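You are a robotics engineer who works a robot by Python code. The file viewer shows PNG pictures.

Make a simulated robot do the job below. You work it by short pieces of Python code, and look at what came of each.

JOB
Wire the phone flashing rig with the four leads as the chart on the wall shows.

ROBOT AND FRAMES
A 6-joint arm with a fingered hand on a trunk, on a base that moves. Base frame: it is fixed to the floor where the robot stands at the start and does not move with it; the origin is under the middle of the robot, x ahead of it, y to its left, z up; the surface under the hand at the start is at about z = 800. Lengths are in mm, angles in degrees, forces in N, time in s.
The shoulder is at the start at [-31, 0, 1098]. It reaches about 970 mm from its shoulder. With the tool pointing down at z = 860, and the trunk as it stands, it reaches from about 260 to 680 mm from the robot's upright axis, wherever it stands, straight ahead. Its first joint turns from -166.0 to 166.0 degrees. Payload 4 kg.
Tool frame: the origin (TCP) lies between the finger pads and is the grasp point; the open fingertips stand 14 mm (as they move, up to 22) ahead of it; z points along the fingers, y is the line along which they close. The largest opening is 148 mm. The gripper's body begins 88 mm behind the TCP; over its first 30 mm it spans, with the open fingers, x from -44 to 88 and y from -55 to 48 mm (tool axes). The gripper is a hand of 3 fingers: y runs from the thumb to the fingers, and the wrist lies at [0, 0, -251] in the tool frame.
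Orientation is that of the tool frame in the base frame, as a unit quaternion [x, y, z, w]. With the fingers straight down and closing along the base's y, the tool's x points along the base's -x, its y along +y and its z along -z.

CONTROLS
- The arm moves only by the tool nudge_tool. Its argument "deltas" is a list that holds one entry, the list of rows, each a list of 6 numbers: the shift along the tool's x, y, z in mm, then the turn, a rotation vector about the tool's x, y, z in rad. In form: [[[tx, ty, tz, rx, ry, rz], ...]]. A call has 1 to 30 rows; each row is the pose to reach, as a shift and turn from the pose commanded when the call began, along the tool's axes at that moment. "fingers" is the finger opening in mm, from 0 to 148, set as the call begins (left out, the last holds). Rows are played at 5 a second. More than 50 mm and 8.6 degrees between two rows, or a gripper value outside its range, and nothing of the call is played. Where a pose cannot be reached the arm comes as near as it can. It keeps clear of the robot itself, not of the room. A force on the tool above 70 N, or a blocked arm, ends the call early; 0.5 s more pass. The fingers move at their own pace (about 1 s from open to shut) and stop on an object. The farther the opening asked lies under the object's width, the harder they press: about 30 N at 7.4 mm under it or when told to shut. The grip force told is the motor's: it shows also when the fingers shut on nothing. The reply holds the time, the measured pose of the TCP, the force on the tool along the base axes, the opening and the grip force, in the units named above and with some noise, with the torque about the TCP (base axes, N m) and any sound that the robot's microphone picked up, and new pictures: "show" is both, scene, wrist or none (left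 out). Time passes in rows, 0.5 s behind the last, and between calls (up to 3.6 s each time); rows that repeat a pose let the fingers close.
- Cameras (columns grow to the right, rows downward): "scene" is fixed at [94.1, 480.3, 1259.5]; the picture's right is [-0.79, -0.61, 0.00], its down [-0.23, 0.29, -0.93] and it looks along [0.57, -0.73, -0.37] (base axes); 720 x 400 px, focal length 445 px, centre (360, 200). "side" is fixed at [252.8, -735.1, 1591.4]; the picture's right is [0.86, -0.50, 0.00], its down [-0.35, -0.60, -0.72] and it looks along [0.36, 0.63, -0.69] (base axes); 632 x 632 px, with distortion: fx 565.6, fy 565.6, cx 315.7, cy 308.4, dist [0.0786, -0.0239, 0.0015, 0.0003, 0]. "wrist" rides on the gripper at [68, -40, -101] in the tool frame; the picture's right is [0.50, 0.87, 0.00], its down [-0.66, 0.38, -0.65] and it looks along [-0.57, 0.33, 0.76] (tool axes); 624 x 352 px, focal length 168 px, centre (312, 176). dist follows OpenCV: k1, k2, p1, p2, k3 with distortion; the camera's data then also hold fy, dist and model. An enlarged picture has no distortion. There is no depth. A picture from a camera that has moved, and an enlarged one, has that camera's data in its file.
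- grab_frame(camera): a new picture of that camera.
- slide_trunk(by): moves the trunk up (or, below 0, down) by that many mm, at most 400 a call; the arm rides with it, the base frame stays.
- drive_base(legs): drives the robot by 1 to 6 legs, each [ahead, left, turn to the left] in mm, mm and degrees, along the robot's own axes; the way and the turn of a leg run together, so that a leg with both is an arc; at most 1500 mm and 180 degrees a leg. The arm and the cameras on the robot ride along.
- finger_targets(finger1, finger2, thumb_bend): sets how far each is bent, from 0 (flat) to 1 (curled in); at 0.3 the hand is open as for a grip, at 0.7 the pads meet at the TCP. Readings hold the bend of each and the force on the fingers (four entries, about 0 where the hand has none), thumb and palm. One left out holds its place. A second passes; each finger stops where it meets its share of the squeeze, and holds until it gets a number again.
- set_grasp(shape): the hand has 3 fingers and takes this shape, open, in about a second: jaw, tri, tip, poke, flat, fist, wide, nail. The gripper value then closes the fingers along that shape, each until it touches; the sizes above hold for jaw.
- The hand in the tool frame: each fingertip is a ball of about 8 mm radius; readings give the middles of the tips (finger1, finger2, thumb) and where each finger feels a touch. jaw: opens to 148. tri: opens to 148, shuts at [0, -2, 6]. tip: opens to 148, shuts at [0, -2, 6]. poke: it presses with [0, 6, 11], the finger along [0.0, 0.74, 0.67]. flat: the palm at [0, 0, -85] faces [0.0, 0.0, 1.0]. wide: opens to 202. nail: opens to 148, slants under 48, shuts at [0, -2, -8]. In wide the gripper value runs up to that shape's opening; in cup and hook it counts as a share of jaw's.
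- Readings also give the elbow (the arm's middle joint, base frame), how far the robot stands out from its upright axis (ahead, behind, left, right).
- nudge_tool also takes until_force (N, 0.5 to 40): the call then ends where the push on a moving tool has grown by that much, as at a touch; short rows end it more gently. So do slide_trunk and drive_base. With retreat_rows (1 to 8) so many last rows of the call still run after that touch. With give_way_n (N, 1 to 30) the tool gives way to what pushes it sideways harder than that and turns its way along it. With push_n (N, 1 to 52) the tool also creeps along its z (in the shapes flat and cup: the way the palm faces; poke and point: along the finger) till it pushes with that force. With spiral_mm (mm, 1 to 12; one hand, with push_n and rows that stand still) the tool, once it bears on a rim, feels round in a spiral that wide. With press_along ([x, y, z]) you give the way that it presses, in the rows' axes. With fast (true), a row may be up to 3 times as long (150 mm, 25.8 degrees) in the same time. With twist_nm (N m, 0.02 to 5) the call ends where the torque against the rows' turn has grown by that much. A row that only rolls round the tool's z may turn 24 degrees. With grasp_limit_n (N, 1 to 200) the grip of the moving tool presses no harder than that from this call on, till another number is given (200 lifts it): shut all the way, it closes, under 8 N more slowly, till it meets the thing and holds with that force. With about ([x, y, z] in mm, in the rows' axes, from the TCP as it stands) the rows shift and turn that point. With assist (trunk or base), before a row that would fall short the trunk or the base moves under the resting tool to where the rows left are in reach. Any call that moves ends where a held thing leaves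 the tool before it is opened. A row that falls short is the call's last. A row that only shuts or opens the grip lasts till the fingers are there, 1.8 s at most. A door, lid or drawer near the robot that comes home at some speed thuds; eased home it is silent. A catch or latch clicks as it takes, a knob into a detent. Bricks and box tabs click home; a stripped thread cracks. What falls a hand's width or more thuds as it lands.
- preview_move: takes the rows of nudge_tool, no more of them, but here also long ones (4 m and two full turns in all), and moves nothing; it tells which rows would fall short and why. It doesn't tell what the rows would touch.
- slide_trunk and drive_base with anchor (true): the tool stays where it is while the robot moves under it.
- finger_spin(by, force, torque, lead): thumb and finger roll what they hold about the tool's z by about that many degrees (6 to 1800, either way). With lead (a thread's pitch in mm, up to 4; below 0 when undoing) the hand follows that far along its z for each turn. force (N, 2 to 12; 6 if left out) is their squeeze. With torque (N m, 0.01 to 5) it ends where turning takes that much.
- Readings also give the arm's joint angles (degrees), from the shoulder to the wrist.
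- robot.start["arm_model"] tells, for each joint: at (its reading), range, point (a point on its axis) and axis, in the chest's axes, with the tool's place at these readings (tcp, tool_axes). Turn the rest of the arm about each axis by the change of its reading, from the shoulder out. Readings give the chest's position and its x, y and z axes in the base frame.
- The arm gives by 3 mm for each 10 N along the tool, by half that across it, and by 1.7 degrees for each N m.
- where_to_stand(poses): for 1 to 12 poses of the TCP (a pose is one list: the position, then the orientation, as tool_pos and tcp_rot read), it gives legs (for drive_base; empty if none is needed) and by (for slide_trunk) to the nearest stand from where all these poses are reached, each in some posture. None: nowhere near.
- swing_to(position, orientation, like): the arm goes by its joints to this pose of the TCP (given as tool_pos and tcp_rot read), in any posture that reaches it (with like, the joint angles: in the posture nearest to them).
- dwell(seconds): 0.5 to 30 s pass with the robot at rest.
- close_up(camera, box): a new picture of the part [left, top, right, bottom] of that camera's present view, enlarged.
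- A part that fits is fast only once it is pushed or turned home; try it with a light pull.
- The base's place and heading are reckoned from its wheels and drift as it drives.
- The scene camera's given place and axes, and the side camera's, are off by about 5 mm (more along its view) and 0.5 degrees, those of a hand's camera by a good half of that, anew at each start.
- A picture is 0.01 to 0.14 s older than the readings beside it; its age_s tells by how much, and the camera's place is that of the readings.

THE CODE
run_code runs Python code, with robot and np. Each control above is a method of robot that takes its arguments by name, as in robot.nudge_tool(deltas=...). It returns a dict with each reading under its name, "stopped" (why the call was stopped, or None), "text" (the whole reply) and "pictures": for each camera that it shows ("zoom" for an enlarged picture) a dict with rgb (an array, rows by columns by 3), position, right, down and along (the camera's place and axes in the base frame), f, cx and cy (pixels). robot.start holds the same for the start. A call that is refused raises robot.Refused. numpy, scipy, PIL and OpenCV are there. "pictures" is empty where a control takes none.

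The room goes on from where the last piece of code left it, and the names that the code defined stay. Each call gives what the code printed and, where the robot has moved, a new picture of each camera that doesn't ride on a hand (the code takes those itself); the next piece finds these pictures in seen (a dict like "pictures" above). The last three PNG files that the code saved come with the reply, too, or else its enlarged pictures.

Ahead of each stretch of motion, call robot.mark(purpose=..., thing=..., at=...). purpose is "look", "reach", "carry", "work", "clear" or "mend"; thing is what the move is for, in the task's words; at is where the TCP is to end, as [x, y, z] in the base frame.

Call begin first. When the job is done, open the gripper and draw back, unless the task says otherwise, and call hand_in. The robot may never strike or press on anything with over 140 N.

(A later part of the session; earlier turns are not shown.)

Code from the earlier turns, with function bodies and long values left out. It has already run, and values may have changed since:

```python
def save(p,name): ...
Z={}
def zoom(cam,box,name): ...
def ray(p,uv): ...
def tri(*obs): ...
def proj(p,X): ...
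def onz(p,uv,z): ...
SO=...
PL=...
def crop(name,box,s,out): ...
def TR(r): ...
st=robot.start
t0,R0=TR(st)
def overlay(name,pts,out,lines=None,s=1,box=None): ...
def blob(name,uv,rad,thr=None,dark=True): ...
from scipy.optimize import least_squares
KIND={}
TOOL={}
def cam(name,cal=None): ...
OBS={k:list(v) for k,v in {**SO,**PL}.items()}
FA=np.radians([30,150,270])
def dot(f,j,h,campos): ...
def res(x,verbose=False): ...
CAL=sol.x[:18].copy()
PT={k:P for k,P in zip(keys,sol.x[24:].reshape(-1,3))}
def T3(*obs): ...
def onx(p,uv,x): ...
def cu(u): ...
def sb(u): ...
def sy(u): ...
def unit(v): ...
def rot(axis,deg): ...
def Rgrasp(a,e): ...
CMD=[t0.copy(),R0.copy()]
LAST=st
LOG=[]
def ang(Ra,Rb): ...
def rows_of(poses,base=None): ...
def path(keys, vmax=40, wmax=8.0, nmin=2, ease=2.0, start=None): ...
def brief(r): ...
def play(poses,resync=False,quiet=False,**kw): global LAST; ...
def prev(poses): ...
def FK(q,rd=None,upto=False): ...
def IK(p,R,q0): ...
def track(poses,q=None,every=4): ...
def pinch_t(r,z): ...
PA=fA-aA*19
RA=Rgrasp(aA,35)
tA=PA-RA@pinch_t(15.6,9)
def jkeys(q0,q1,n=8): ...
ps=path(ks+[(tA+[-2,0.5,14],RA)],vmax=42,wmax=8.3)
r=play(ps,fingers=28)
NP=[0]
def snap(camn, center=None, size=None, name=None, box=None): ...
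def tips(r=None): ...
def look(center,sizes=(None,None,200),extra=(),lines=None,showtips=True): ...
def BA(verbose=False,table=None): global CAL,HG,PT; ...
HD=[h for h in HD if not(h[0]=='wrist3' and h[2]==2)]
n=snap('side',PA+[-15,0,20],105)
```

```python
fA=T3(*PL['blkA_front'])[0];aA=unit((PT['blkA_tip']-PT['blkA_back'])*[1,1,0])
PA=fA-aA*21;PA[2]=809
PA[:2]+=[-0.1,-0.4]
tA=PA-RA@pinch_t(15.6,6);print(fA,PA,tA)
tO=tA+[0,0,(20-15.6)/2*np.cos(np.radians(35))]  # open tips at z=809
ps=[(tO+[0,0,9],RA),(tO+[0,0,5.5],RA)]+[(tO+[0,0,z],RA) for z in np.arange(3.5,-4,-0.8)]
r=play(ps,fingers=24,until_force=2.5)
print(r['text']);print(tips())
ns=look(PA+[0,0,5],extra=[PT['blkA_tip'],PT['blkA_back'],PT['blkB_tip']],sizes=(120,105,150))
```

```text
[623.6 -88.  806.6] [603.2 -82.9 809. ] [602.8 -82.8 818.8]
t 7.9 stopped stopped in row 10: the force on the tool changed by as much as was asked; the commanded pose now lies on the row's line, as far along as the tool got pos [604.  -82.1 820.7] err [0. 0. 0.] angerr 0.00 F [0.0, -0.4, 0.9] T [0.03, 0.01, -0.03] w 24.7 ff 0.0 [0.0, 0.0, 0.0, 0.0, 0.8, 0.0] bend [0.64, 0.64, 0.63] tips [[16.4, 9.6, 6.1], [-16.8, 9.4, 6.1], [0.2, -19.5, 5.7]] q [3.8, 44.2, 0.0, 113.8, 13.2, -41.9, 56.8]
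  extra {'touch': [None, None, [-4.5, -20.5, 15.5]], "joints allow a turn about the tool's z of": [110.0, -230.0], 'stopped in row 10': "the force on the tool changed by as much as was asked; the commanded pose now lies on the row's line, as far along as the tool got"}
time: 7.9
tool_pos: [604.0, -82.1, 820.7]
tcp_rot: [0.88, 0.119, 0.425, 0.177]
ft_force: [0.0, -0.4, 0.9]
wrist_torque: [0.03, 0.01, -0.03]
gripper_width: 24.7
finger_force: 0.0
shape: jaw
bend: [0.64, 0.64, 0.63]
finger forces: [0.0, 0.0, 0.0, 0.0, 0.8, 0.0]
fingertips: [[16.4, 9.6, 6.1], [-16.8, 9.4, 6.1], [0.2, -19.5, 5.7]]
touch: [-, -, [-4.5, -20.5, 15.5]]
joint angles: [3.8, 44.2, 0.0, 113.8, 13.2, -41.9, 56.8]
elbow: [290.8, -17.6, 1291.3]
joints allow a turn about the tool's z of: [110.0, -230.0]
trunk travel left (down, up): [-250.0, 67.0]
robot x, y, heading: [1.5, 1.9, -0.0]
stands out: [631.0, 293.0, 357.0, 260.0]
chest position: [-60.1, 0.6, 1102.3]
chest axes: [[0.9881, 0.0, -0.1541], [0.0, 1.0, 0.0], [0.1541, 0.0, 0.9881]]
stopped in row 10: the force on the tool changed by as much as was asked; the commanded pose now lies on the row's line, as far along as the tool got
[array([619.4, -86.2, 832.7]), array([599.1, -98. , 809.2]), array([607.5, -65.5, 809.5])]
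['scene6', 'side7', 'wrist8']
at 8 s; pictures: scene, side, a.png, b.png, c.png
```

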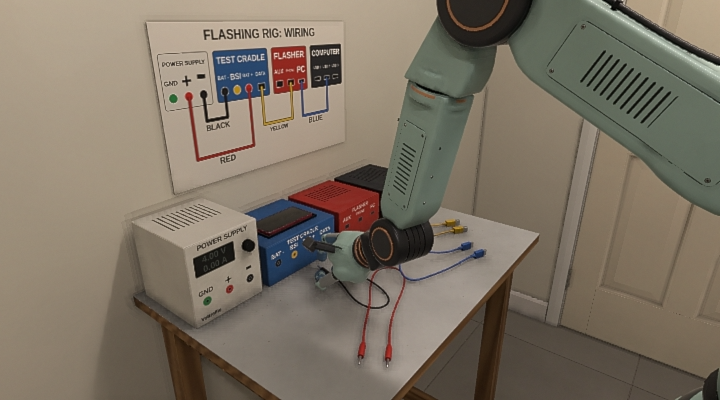

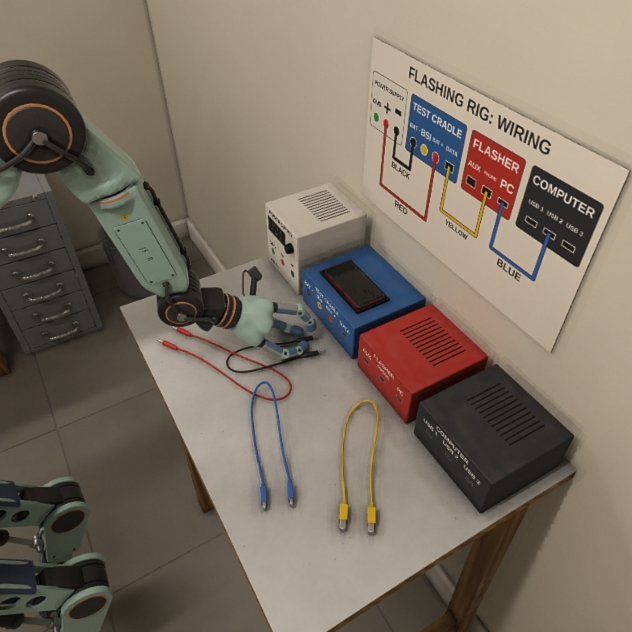

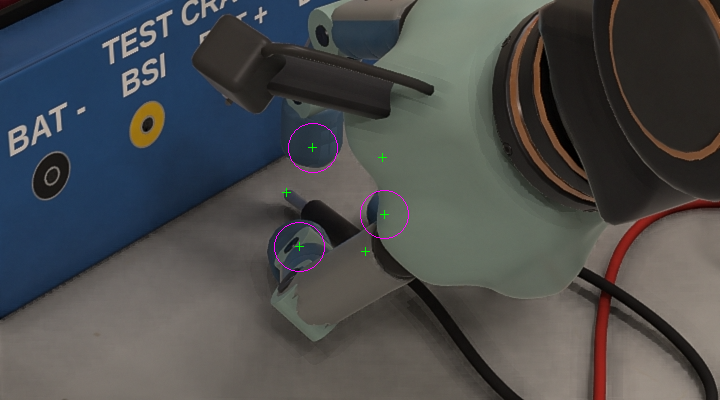

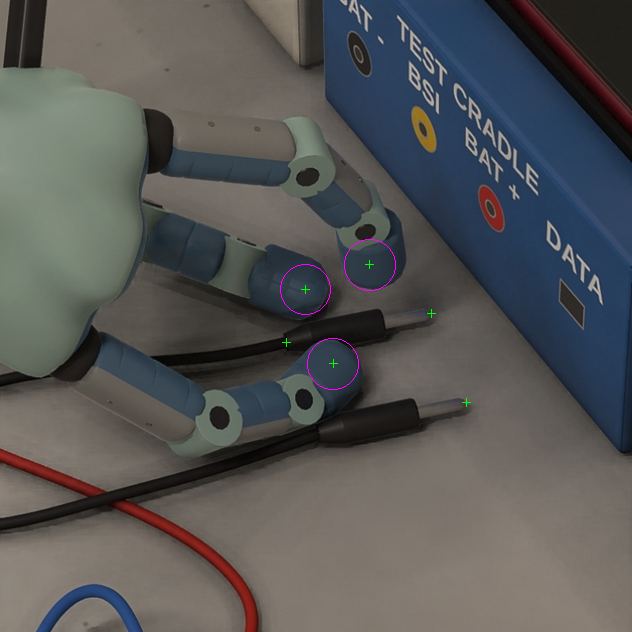

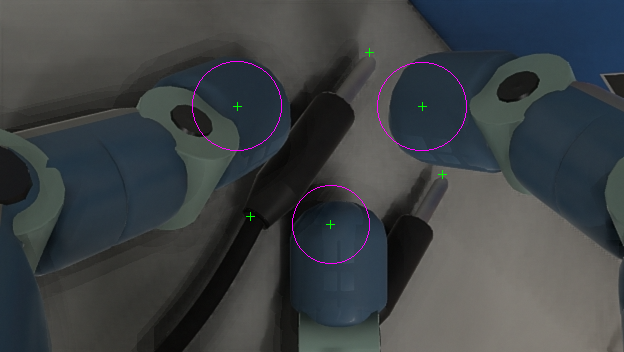

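```python
CMD[0]=np.array([tO[0],tO[1],820.7]);CMD[1]=RA.copy()
def play(poses,resync=False,quiet=False,**kw):
    global LAST
    import re
    for i in range(0,len(poses),30):
        ch=poses[i:i+30]
        r=robot.nudge_tool(deltas=[rows_of(ch)],**kw);LAST=r;LOG.append(r)
        m=re.search(r'row (\d+)',r['stopped'] or '')
        if r['stopped'] and m and "row's line" in r['stopped'] and not resync:
            k=int(m.group(1))-1;al=[tuple(CMD)]+list(ch);a,b=al[k][0],al[k+1][0];t,R=TR(r)
            if np.linalg.norm(b-a)>1e-6: d=unit(b-a);CMD[0]=a+d*((t-a)@d)
            else: CMD[0]=np.array(a)
            CMD[1]=al[k+1][1].copy() if ang(al[k][1],al[k+1][1])<0.3 else R
        elif r['stopped'] or resync: CMD[0],CMD[1]=TR(r)
        else: CMD[0],CMD[1]=np.array(ch[-1][0],float),ch[-1][1].copy()
        if not quiet: brief(r)
        if r['stopped']: break
        kw.pop('fingers',None)
    return r
def brief(r):
    t,R=TR(r)
    print('t',r['time'],'stopped',r['stopped'],'pos',t,'err',t-CMD[0],'angerr %.2f'%ang(R,CMD[1]),'F',r['ft_force'],'T',r['wrist_torque'],'w',r['gripper_width'],'ff',r['finger_force'],r['finger forces'],'bend',r['bend'],'tips',r['fingertips'],'q',r['joint angles'])
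    ex={k:v for k,v in r.items() if k not in st and k not in('text',) and not k.startswith('joints allow') and not k.startswith('stopped')}
    if ex: print('  extra',ex)
p=CMD[0]+[0,-0.8,0]
r=play([(p+[0,0,-1.2],RA),(p+[0,0,-2.2],RA)]+[(p+[0,0,-2.2],RA)]*2,fingers=0)
print(tips())
ns=look(PA+[0,0,5],extra=[PT['blkA_tip'],PT['blkA_back'],PT['blkB_tip']],sizes=(120,105,150))
```

```text
t 9.2 stopped None pos [603.5 -84.1 818. ] err [ 0.7 -0.5 -0.5] angerr 0.28 F [-0.5, 0.0, 0.9] T [0.02, 0.03, 0.0] w 3.8 ff 30.1 [0.0, 0.1, 0.0, 0.1, 0.0, 0.1] bend [0.72, 0.69, 0.68] tips [[3.7, 2.2, 5.3], [-7.6, 6.1, 6.3], [0.3, -10.0, 4.9]] q [4.0, 44.5, 0.0, 113.6, 13.0, -42.0, 56.9]
  extra {'mean force': [-0.03, -0.06, 0.45]}
[array([610.1, -85.9, 818.5]), array([604.2, -93.7, 811.5]), array([607. , -75.9, 811.3])]
['scene9', 'side10', 'wrist11']
at 10 s; pictures: scene, side, a.png, b.png, c.png
```

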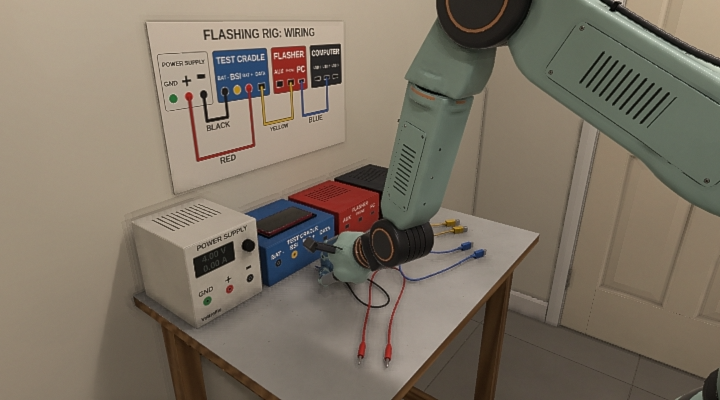

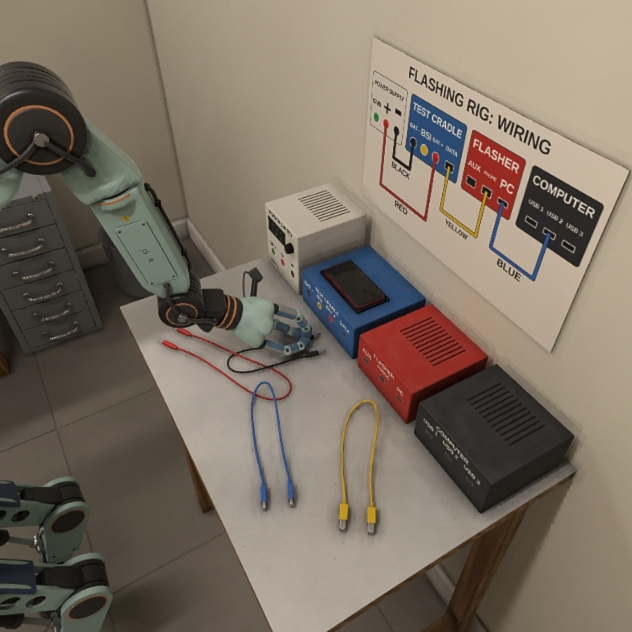

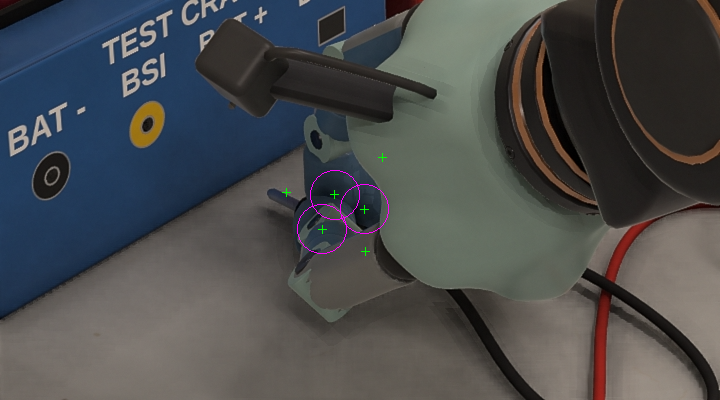

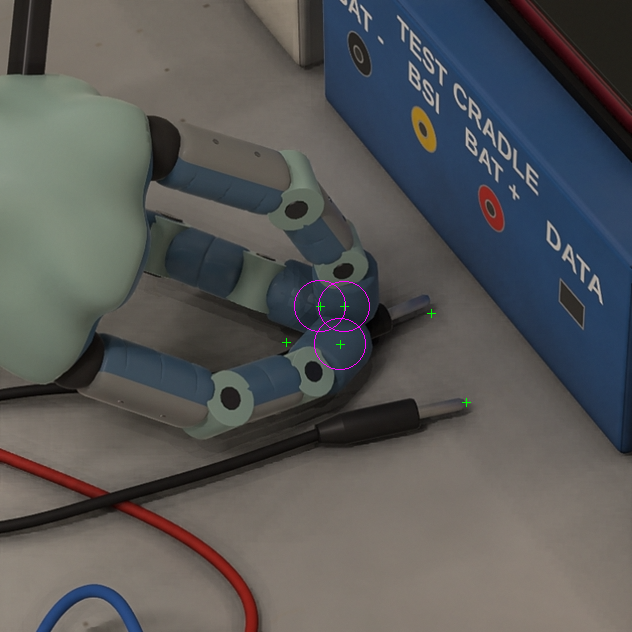

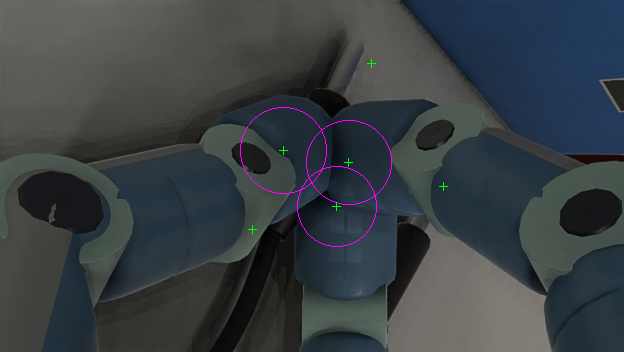

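```python
print(LAST['text'])
for n,o,b in [('scene9','a.png',(240,120,440,320)),('side10','b.png',(250,230,480,450)),('wrist11','c.png',(200,20,450,350))]:
    overlay(cam(n),[],o,s=4,box=b)
print(T3(('scene9',(268,192)),('side10',(429,298)),('wrist11',(355,42))))
```

```text
time: 9.2
tool_pos: [603.5, -84.1, 818.0]
tcp_rot: [0.88, 0.119, 0.425, 0.176]
ft_force: [-0.5, 0.0, 0.9]
mean force: [-0.03, -0.06, 0.45]
wrist_torque: [0.02, 0.03, 0.0]
gripper_width: 3.8
finger_force: 30.1
shape: jaw
bend: [0.72, 0.69, 0.68]
finger forces: [0.0, 0.1, 0.0, 0.1, 0.0, 0.1]
fingertips: [[3.7, 2.2, 5.3], [-7.6, 6.1, 6.3], [0.3, -10.0, 4.9]]
joint angles: [4.0, 44.5, 0.0, 113.6, 13.0, -42.0, 56.9]
elbow: [293.6, -18.7, 1293.4]
joints allow a turn about the tool's z of: [110.0, -230.0]
trunk travel left (down, up): [-250.0, 67.0]
robot x, y, heading: [1.5, 1.9, -0.0]
stands out: [623.0, 293.0, 357.0, 260.0]
chest position: [-60.0, 0.6, 1102.4]
chest axes: [[0.988, 0.0, -0.1542], [0.0, 1.0, 0.0], [0.1542, 0.0, 0.988]]
(array([640.4, -86.6, 807. ]), [1.2531886736754125, 0.3575999988753414, 1.4658061724583995])
at 10 s; pictures: a.png, b.png, c.png
```

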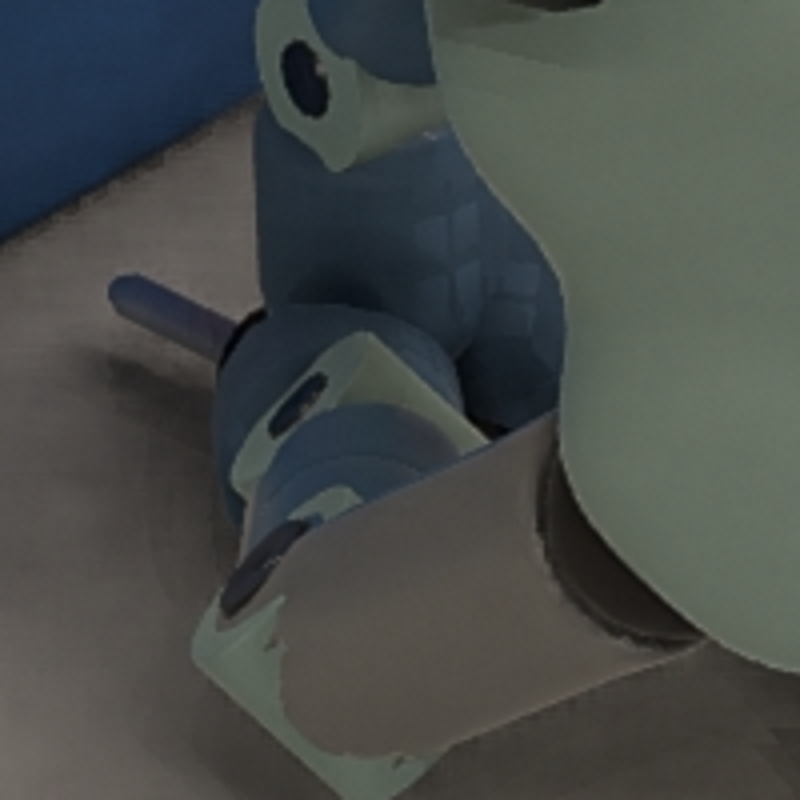

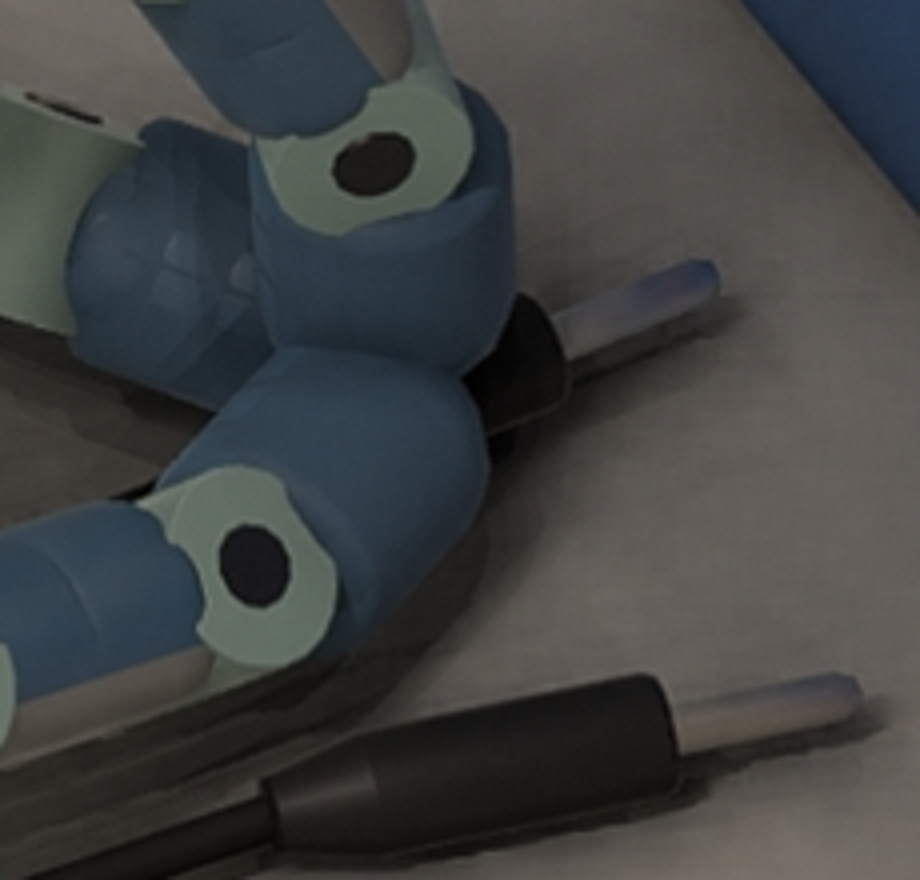

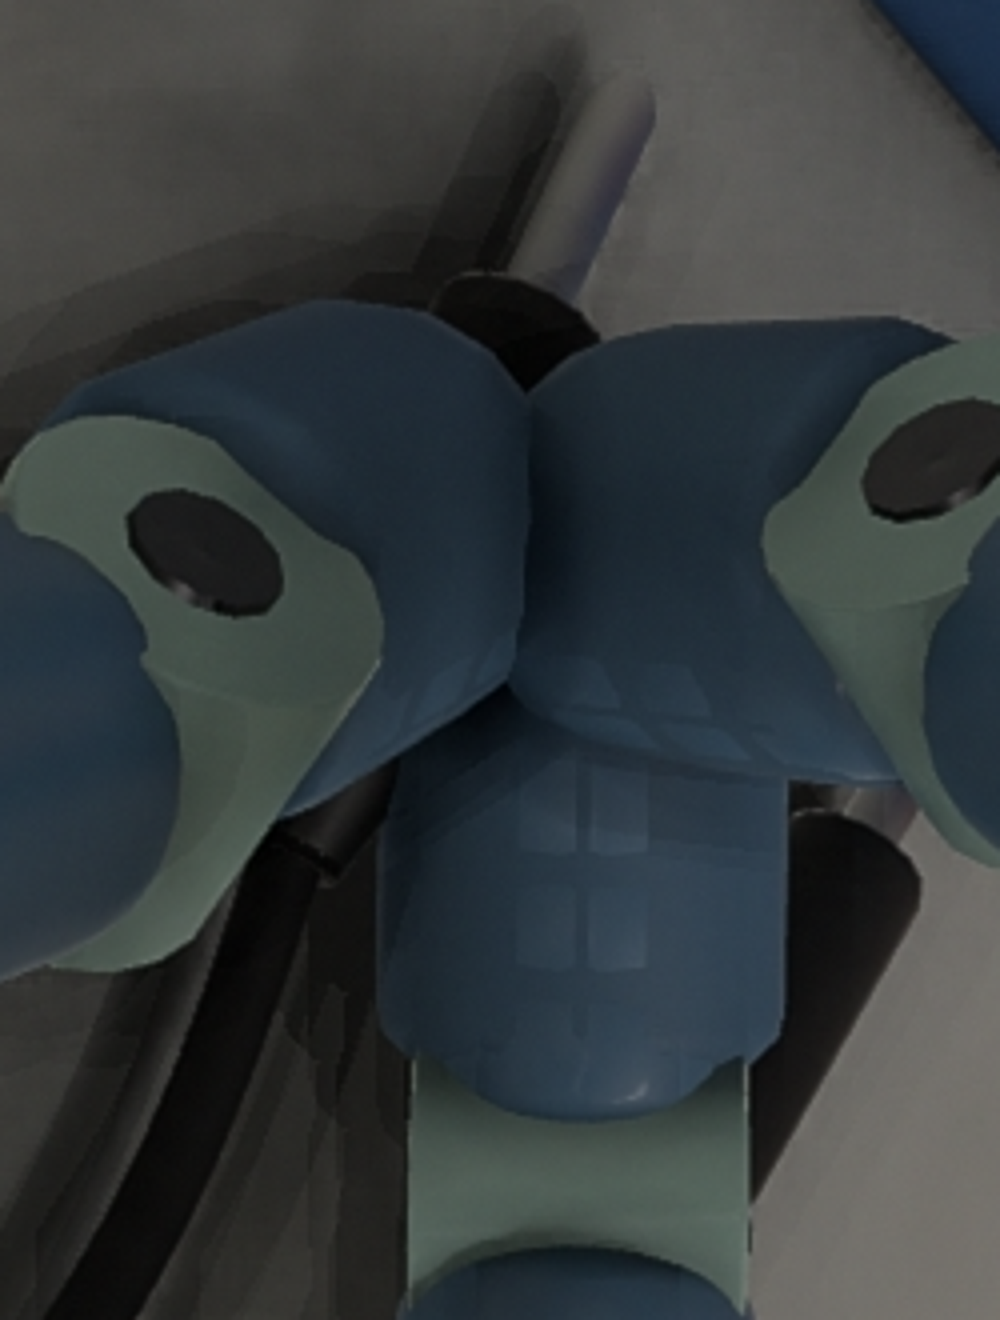

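```python
for i in range(3):
    r=robot.grab_frame(camera='wrist');print(r['text']);print([k for k in r])
```

```text
taken
['stopped', 'text', 'taken', 'pictures']
taken
['stopped', 'text', 'taken', 'pictures']
taken
['stopped', 'text', 'taken', 'pictures']
at 10 s; pictures: none, as the robot has not moved
```

```python
robot.mark(purpose='carry',thing='black lead, first plug',at=[625,58,852])
p=CMD[0].copy()
r=play([(p+[0,0,3],RA),(p+[-1,0.5,8],RA),(p+[-2,1,13],RA)])
print(tips())
ns=look(PA+[0,0,12],extra=[PT['blkA_tip'],PT['blkA_back'],PT['blkB_tip']],sizes=(120,105,150))
```

```text
t 10.8 stopped stopped in row 3: the held thing left the tool; the commanded pose is now the measured one pos [601.8 -82.9 825.9] err [0. 0. 0.] angerr 0.00 F [-0.4, -0.2, -0.5] T [0.01, 0.04, -0.03] w 3.0 ff 21.2 [0.1, 0.0, 0.0, 0.0, 0.0, 0.0] bend [0.72, 0.71, 0.69] tips [[4.2, 2.0, 3.5], [-6.2, 3.2, 4.3], [-0.5, -7.4, 4.4]] q [3.8, 43.4, 0.0, 114.3, 13.2, -41.6, 56.7]
[array([607.2, -83.9, 827.7]), array([601.6, -88.9, 820.4]), array([604.5, -77.3, 820. ])]
['scene12', 'side13', 'wrist14']
at 11 s; pictures: scene, side, a.png, b.png, c.png
```

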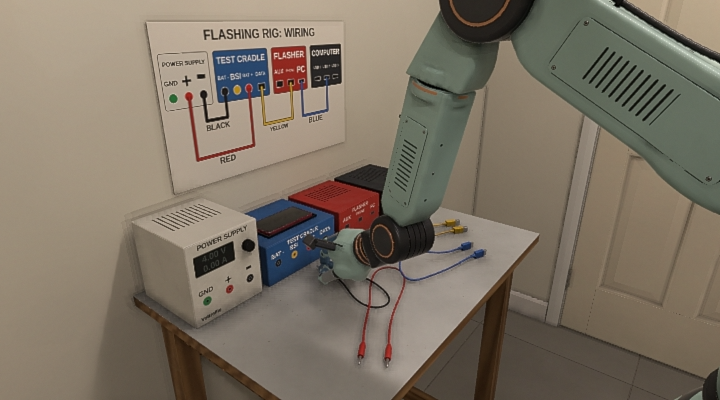

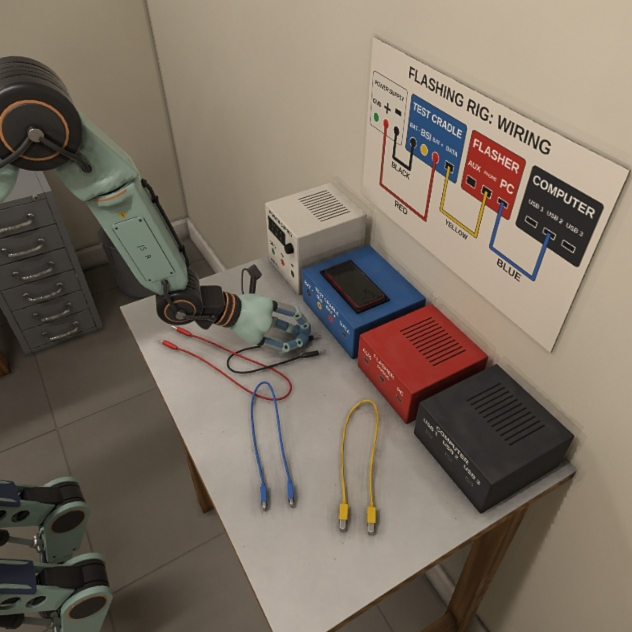

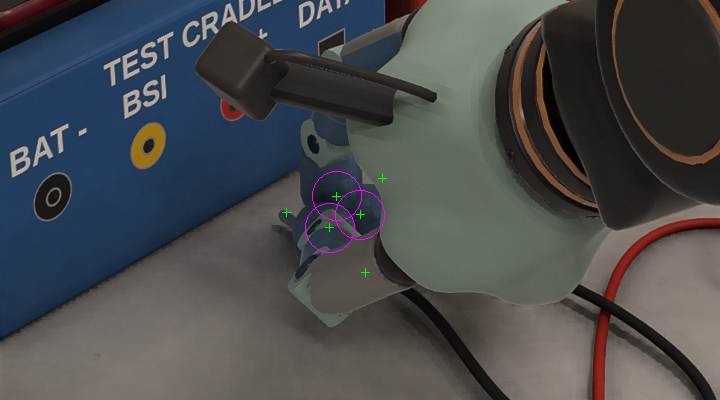

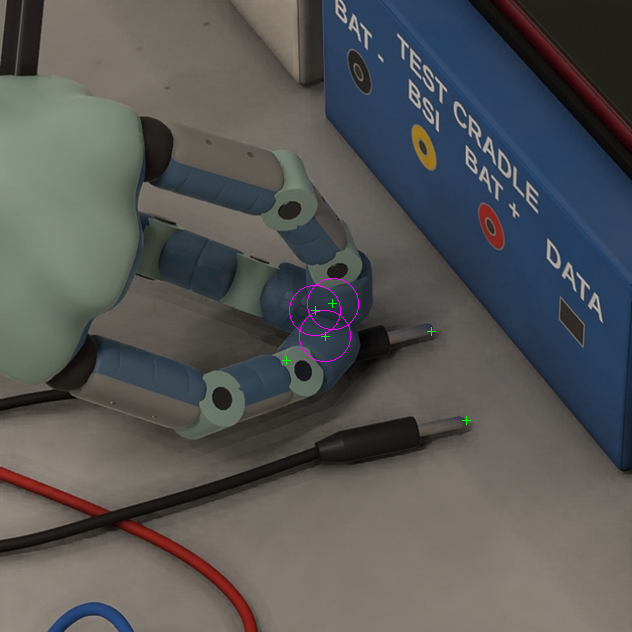

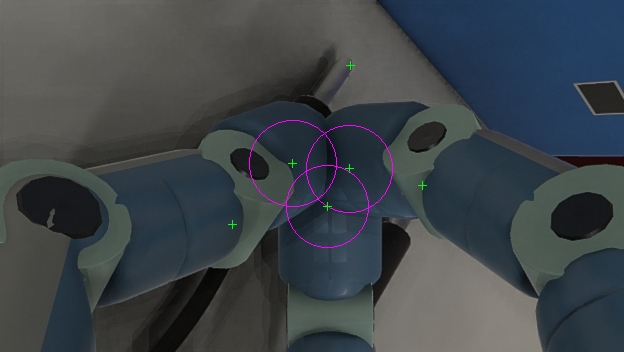

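```python
print(T3(('scene12',(279,213)),('side13',(432,329)),('wrist14',(349,60))))
print(T3(('scene12',(279,213)),('side13',(432,329))))
print(onz(cam('side13'),(432,329),806.4),onz(cam('side13'),(387,339),806.5))
n=snap('side',PA+[0,0,10],105);overlay(cam(n),[],'a.png',s=4,box=(250,230,500,480))
overlay(cam('wrist14'),[],'b.png',s=3,box=(150,20,480,350))
```

```text
(array([639.4, -91.2, 806.3]), [0.8387728322771127, 0.4447274307477026, 0.4700854805178603])
(array([639.7, -91. , 806.1]), [0.6036277538778138, 0.603627753878164])
[638.9 -91.7 806.4] [624.3 -88.3 806.5]
at 11 s; pictures: a.png, b.png
```

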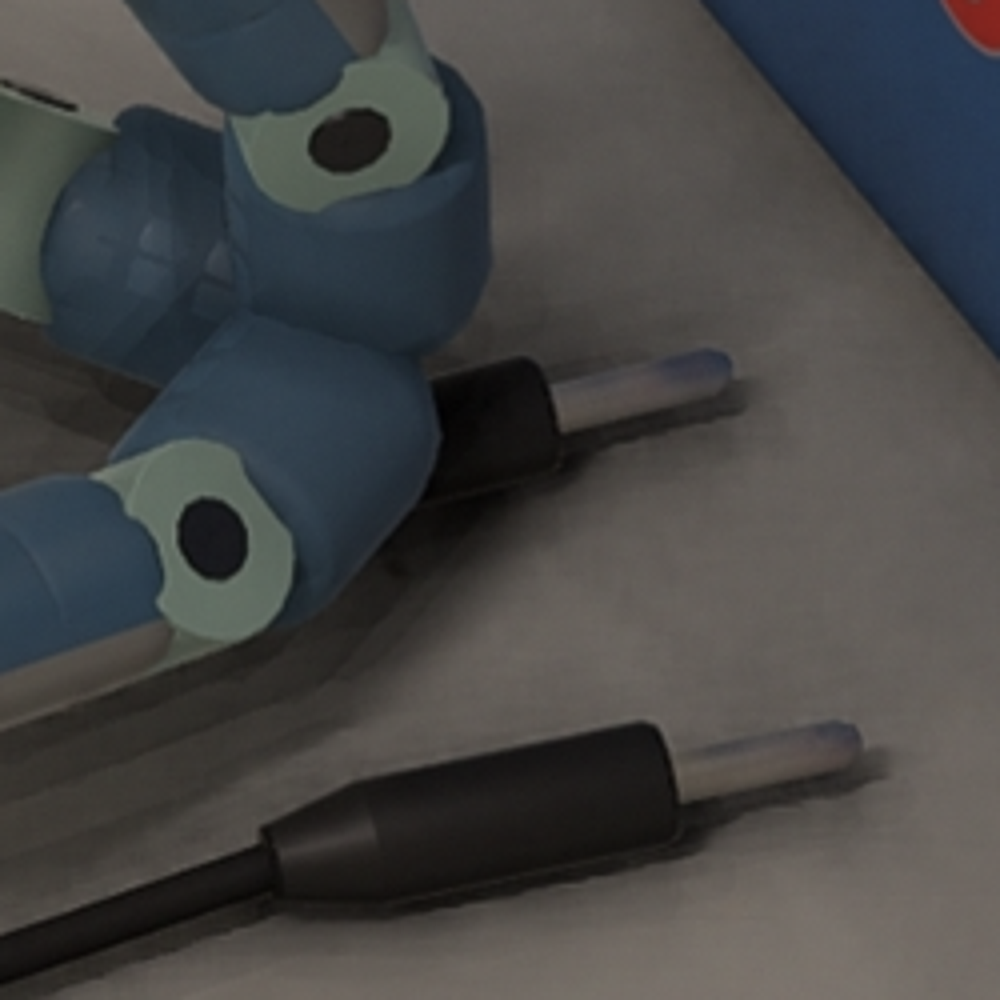

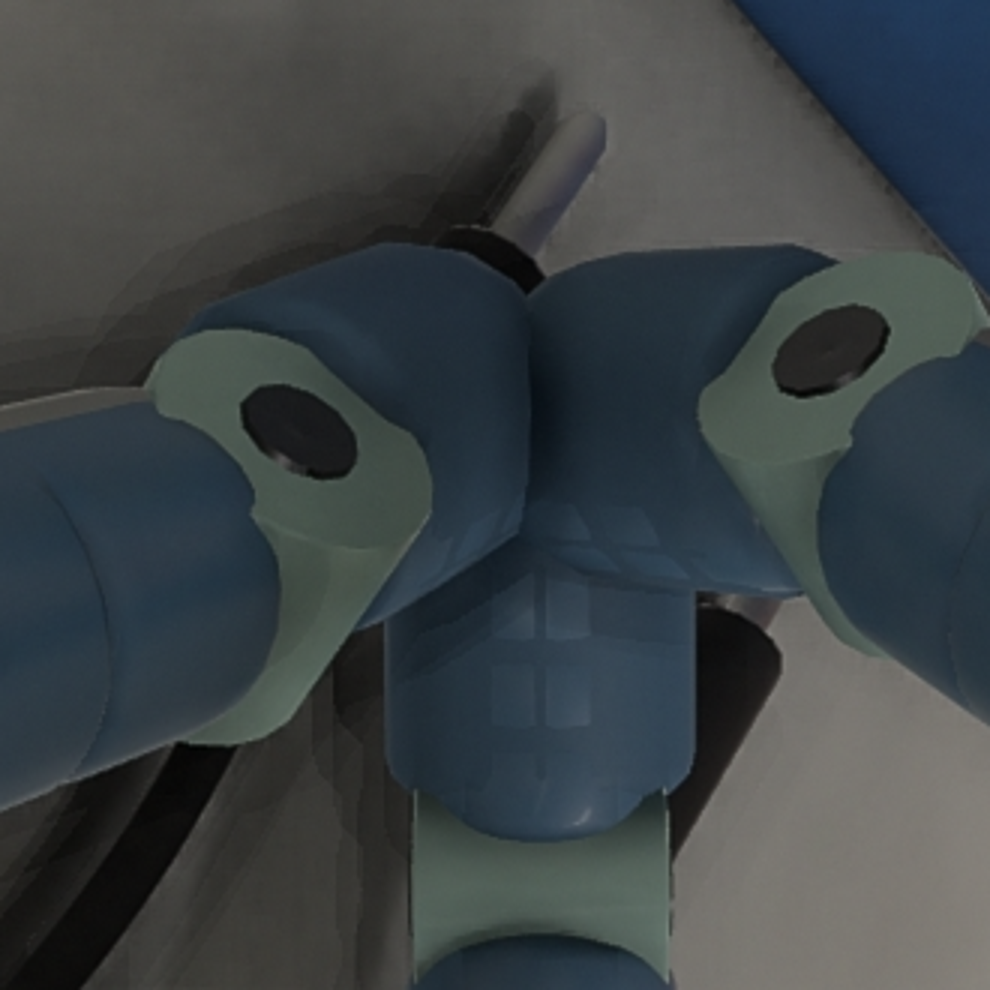

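```python
aA=unit([np.cos(np.radians(-13.5)),np.sin(np.radians(-13.5)),0]);fA=np.array([624.5,-88.2,806.4])
RA=Rgrasp(aA,35)
PA=fA-aA*17;PA[2]=809.3
tO=PA-RA@pinch_t(17.5,6);print(PA,tO,CMD[0])
robot.mark(purpose='mend',thing='black lead, first plug',at=[float(x) for x in tO])
ps=[(tO+[-1,0,7],RA),(tO+[0,0,5],RA)]+[(tO+[0,0,z],RA) for z in np.arange(3.5,-4,-0.8)]
r=play(ps,fingers=20,until_force=3.5,grasp_limit_n=7)
print(tips())
ns=look(PA+[0,0,5],sizes=(120,105,150))
```

```text
[608.  -84.2 809.3] [608.1 -84.3 819.9] [601.8 -82.9 825.9]
t 13.6 stopped stopped in row 11: the force on the tool changed by as much as was asked; the commanded pose now lies on the row's line, as far along as the tool got pos [608.1 -85.4 819.9] err [ 0.  -1.1  0. ] angerr 0.30 F [0.0, -0.2, 1.1] T [0.01, -0.02, -0.02] w 19.4 ff 0.0 [0.1, 0.0, 0.0, 0.0, 2.1, 0.1] bend [0.65, 0.65, 0.65] tips [[15.0, 8.6, 5.9], [-15.8, 9.5, 6.3], [0.9, -16.4, 6.4]] q [4.4, 44.6, 0.0, 112.9, 11.3, -41.3, 57.3]
  extra {'touch': [None, None, [-4.2, -19.0, 14.1]]}
[array([622.4, -88.9, 830.7]), array([ 604.3, -101.1,  809. ]), array([612.5, -71.4, 810.2])]
['scene16', 'side17', 'wrist18']
at 14 s; pictures: scene, side, a.png, b.png, c.png
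```

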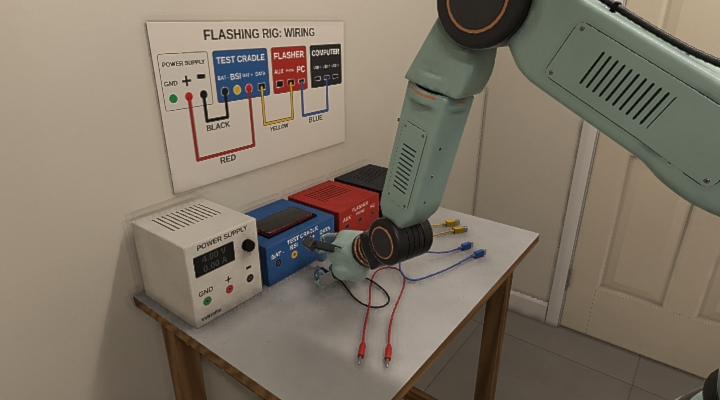

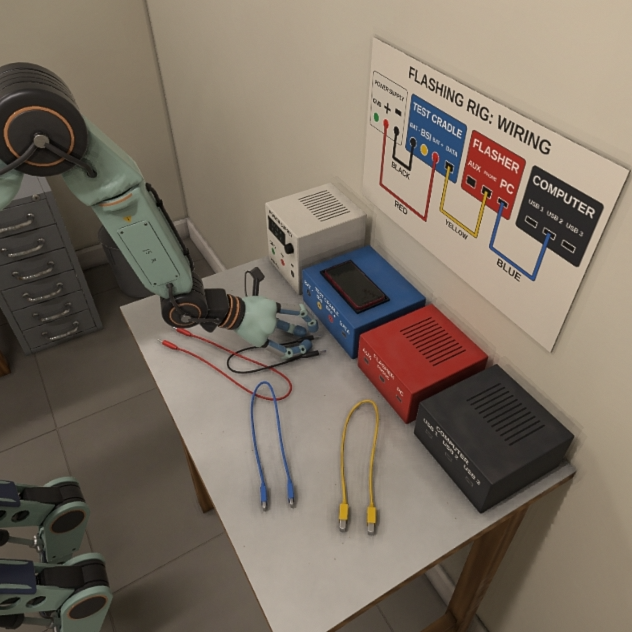

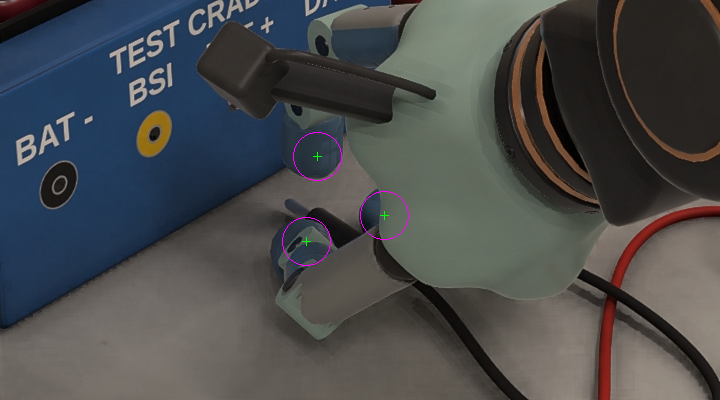

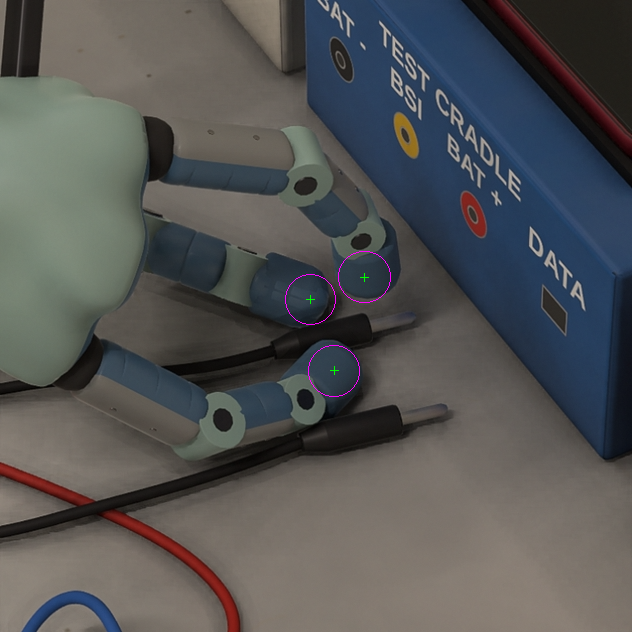

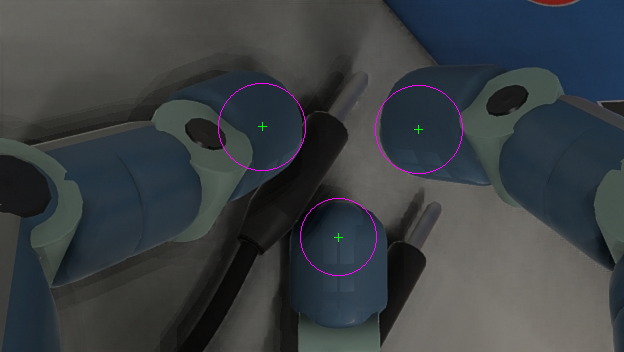

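```python
Q=rot(aA,2.0);RA2=Q@RA
p=CMD[0]+[0,1.0,0]
p=PA+Q@(p-PA)
ps=[(p+[0,0,-1.0],RA2),(p+[0,0,-2.0],RA2),(p+[0,0,-2.4],RA2)]+[(p+[0,0,-2.4],RA2)]*3
r=play(ps,fingers=12)
print(tips())
ns=look(PA+[0,0,5],sizes=(120,105,150))
```

```text
t 15.4 stopped None pos [607.3 -84.2 818.1] err [-0.7 -0.6  0.6] angerr 0.54 F [-0.3, 0.5, 1.6] T [0.01, -0.01, 0.03] w 12.2 ff 3.1 [0.0, 2.9, 0.0, 0.0, 3.5, 0.0] bend [0.71, 0.7, 0.67] tips [[7.4, 4.4, 3.1], [-8.3, 5.7, 3.8], [0.1, -10.0, 4.1]] q [4.9, 44.9, 0.0, 113.0, 9.0, -41.9, 60.4]
  extra {'mean force': [-0.25, 0.59, 1.68], 'touch': [None, [-7.1, 0.6, 6.6], [-4.1, -6.9, 6.2]]}
[array([614.5, -86.2, 823.4]), array([605.8, -93. , 812.1]), array([610. , -75.7, 812. ])]
['scene19', 'side20', 'wrist21']
at 15 s; pictures: scene, side, a.png, b.png, c.png
```

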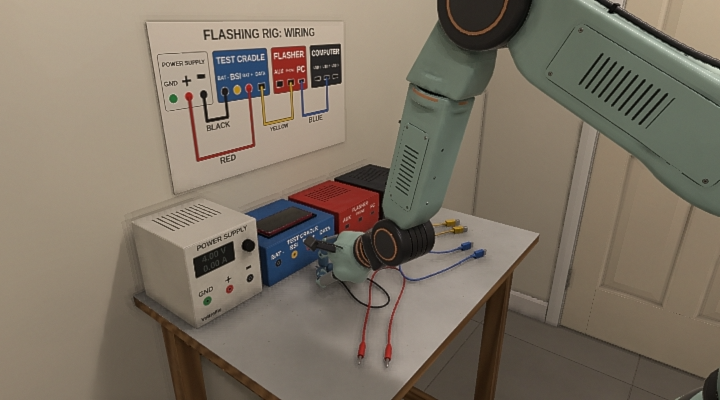

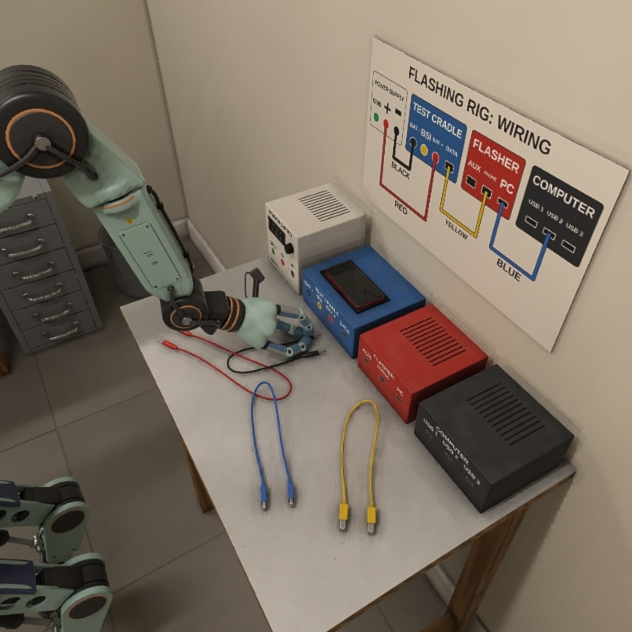

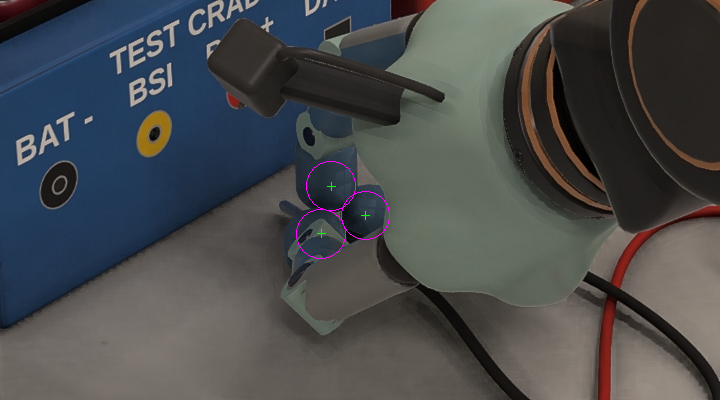

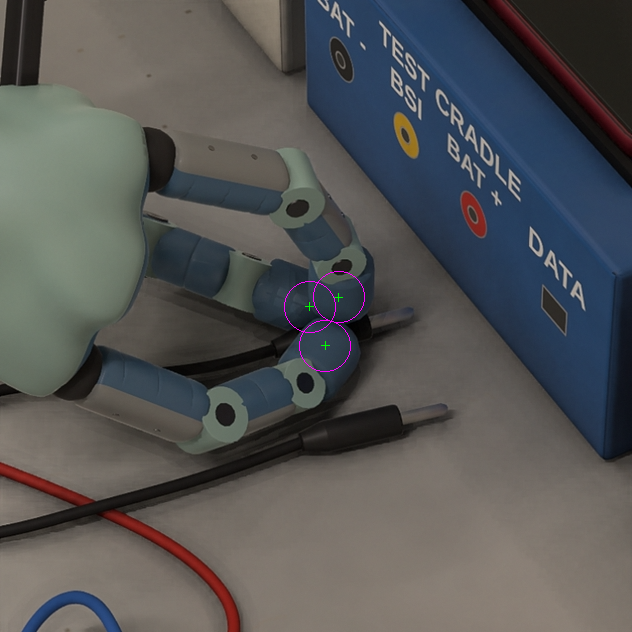

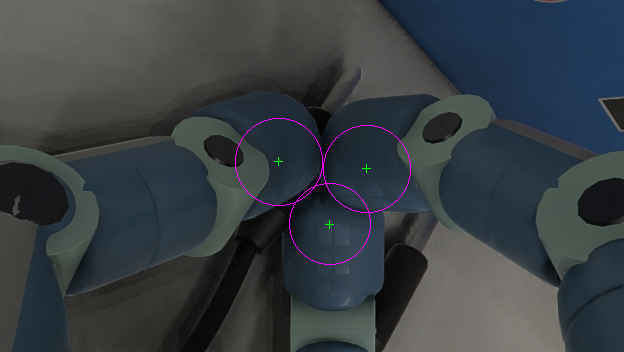

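```python
p=CMD[0].copy();p[2]=815.3
r=play([(CMD[0].copy(),RA2),(p+[0,0,1.5],RA2),(p+[0,0,0.7],RA2),(p,RA2),(p,RA2)],fingers=19)
print(tips())
def ft(**k):
    global LAST
    r=robot.finger_targets(**k);LAST=r;LOG.append(r);brief(r);print(tips());return r
if abs(r['ft_force'][2])<25:
    r=ft(finger1=0.66,finger2=0.8,thumb_bend=0.8)
ns=look(PA+[0,0,5],sizes=(120,105,150))
```

```text
t 17.3 stopped None pos [608.4 -83.5 817.9] err [0.4 0.1 2.6] angerr 0.36 F [0.1, 0.4, 10.0] T [0.0, -0.07, 0.03] w 18.1 ff 0.0 [0.1, 3.9, 0.0, 0.0, 6.2, 0.1] bend [0.65, 0.66, 0.65] tips [[13.8, 8.0, 5.6], [-14.1, 9.9, 5.3], [0.1, -16.8, 5.6]] q [4.9, 45.1, 0.0, 112.9, 8.7, -42.1, 60.9]
  extra {'touch': [None, [-21.1, 9.6, 10.4], [-5.6, -17.6, 15.6]]}
[array([621.6, -87.1, 827.8]), array([605. , -98.4, 808.4]), array([611.8, -68.9, 808.4])]
t 18.2 stopped None pos [607.9 -81.8 815. ] err [-0.1  1.8 -0.3] angerr 0.43 F [-1.0, 0.5, 4.2] T [0.03, 0.01, 0.0] w 7.6 ff 3.3 [0.0, 2.1, 0.1, 0.0, 4.5, 0.0] bend [0.66, 0.68, 0.67] tips [[13.1, 7.7, 6.3], [-9.9, 8.9, 3.9], [0.0, -11.0, 4.5]] q [4.9, 45.2, 0.0, 112.9, 8.7, -41.9, 60.9]
  extra {'mean force': [-0.24, 0.75, 6.28], 'touch': [None, [-8.8, 2.5, 5.1], [-4.6, -9.5, 11.0]]}
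[array([621.3, -85.5, 823.8]), array([605.7, -94.1, 809. ]), array([610.7, -72.5, 808.2])]
['scene22', 'side23', 'wrist24']
at 18 s; pictures: scene, side, a.png, b.png, c.png
```

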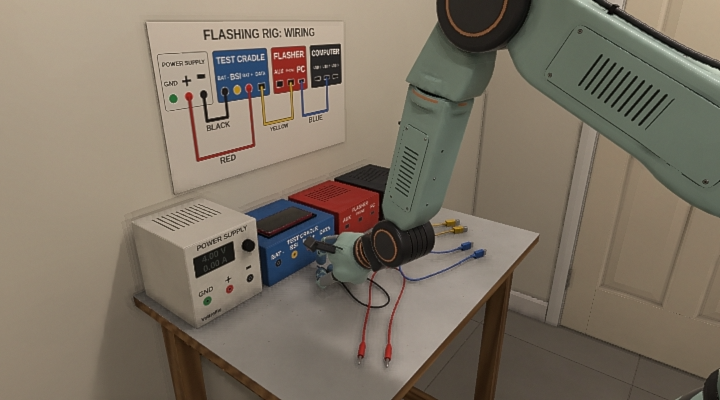

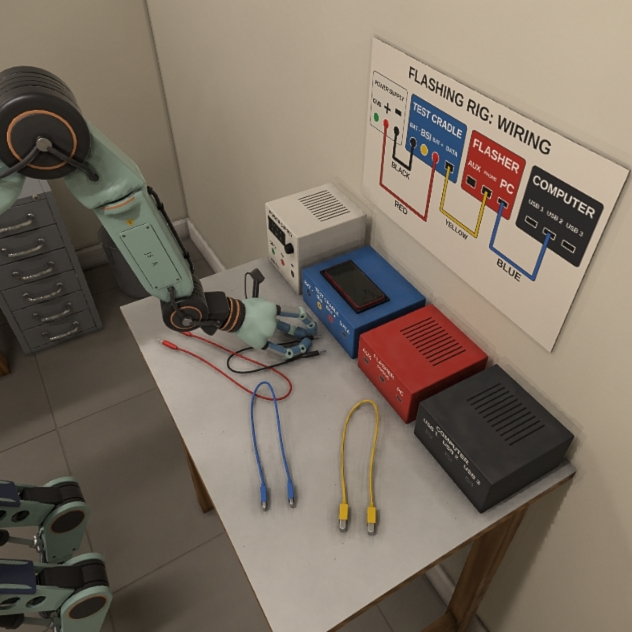

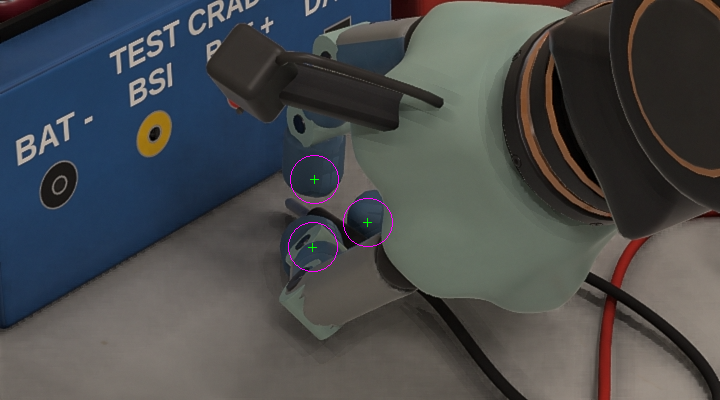

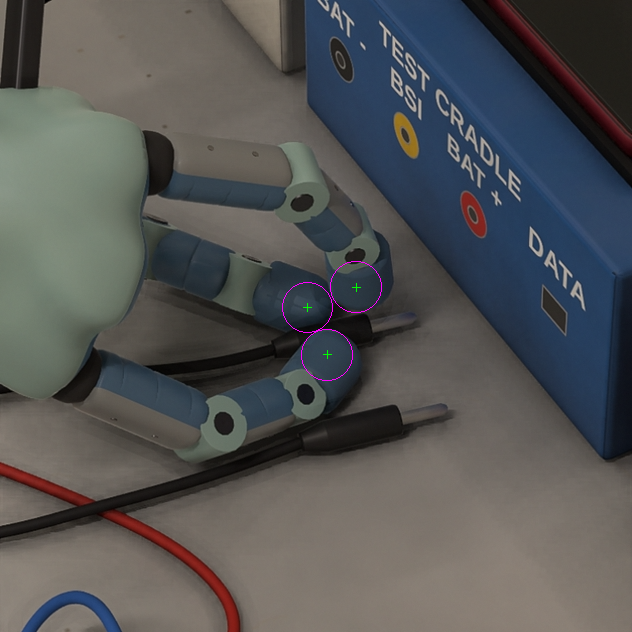

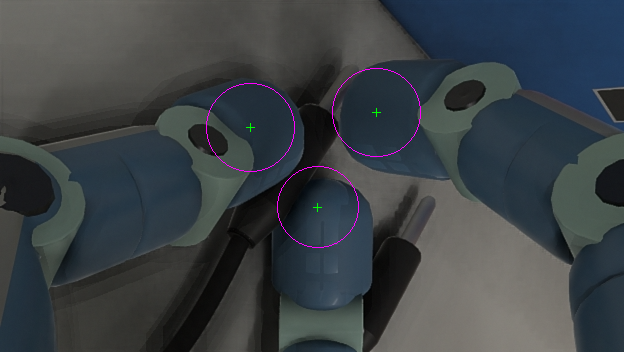

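```python
r=play([(CMD[0]+[0,0,0.3],RA2)],grasp_limit_n=22)
print(tips())
if r['finger forces'][1]<6:
    r=ft(finger2=0.8,thumb_bend=0.8)
ns=look(PA+[0,0,5],sizes=(120,105,150),showtips=False)
```

```text
t 18.9 stopped None pos [608.2 -82.3 814.7] err [ 0.2  1.3 -0.9] angerr 0.27 F [-0.2, 0.9, 2.0] T [-0.01, -0.03, -0.02] w 7.0 ff 3.3 [0.0, 2.8, 0.0, 0.0, 4.7, 0.1] bend [0.66, 0.68, 0.68] tips [[13.1, 7.7, 6.3], [-9.9, 8.9, 3.9], [-0.4, -10.4, 4.4]] q [4.9, 45.2, 0.0, 112.8, 8.6, -41.8, 61.0]
  extra {'touch': [None, [-8.0, 2.7, 5.1], [-4.6, -7.1, 9.2]]}
[array([621.6, -86. , 823.5]), array([606. , -94.6, 808.6]), array([610.7, -73.6, 807.9])]
t 19.8 stopped None pos [608.4 -83.9 815.9] err [ 0.4 -0.3  0.3] angerr 0.27 F [-0.3, -0.4, 0.1] T [0.0, 0.02, 0.03] w 2.4 ff 10.6 [0.1, 9.9, 0.0, 0.1, 10.9, 0.1] bend [0.66, 0.69, 0.71] tips [[13.1, 7.7, 6.3], [-6.2, 10.6, 3.7], [-0.1, -3.2, 1.5]] q [4.9, 45.3, 0.0, 112.8, 8.6, -41.8, 60.9]
  extra {'mean force': [-0.23, 0.34, 1.5], 'touch': [None, [-8.0, 6.7, 9.0], [-4.5, -2.3, 7.5]]}
[array([621.8, -87.6, 824.7]), array([608.4, -96.5, 813.3]), array([609.3, -81.2, 813.8])]
['scene25', 'side26', 'wrist27']
at 20 s; pictures: scene, side, a.png, b.png, c.png
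```

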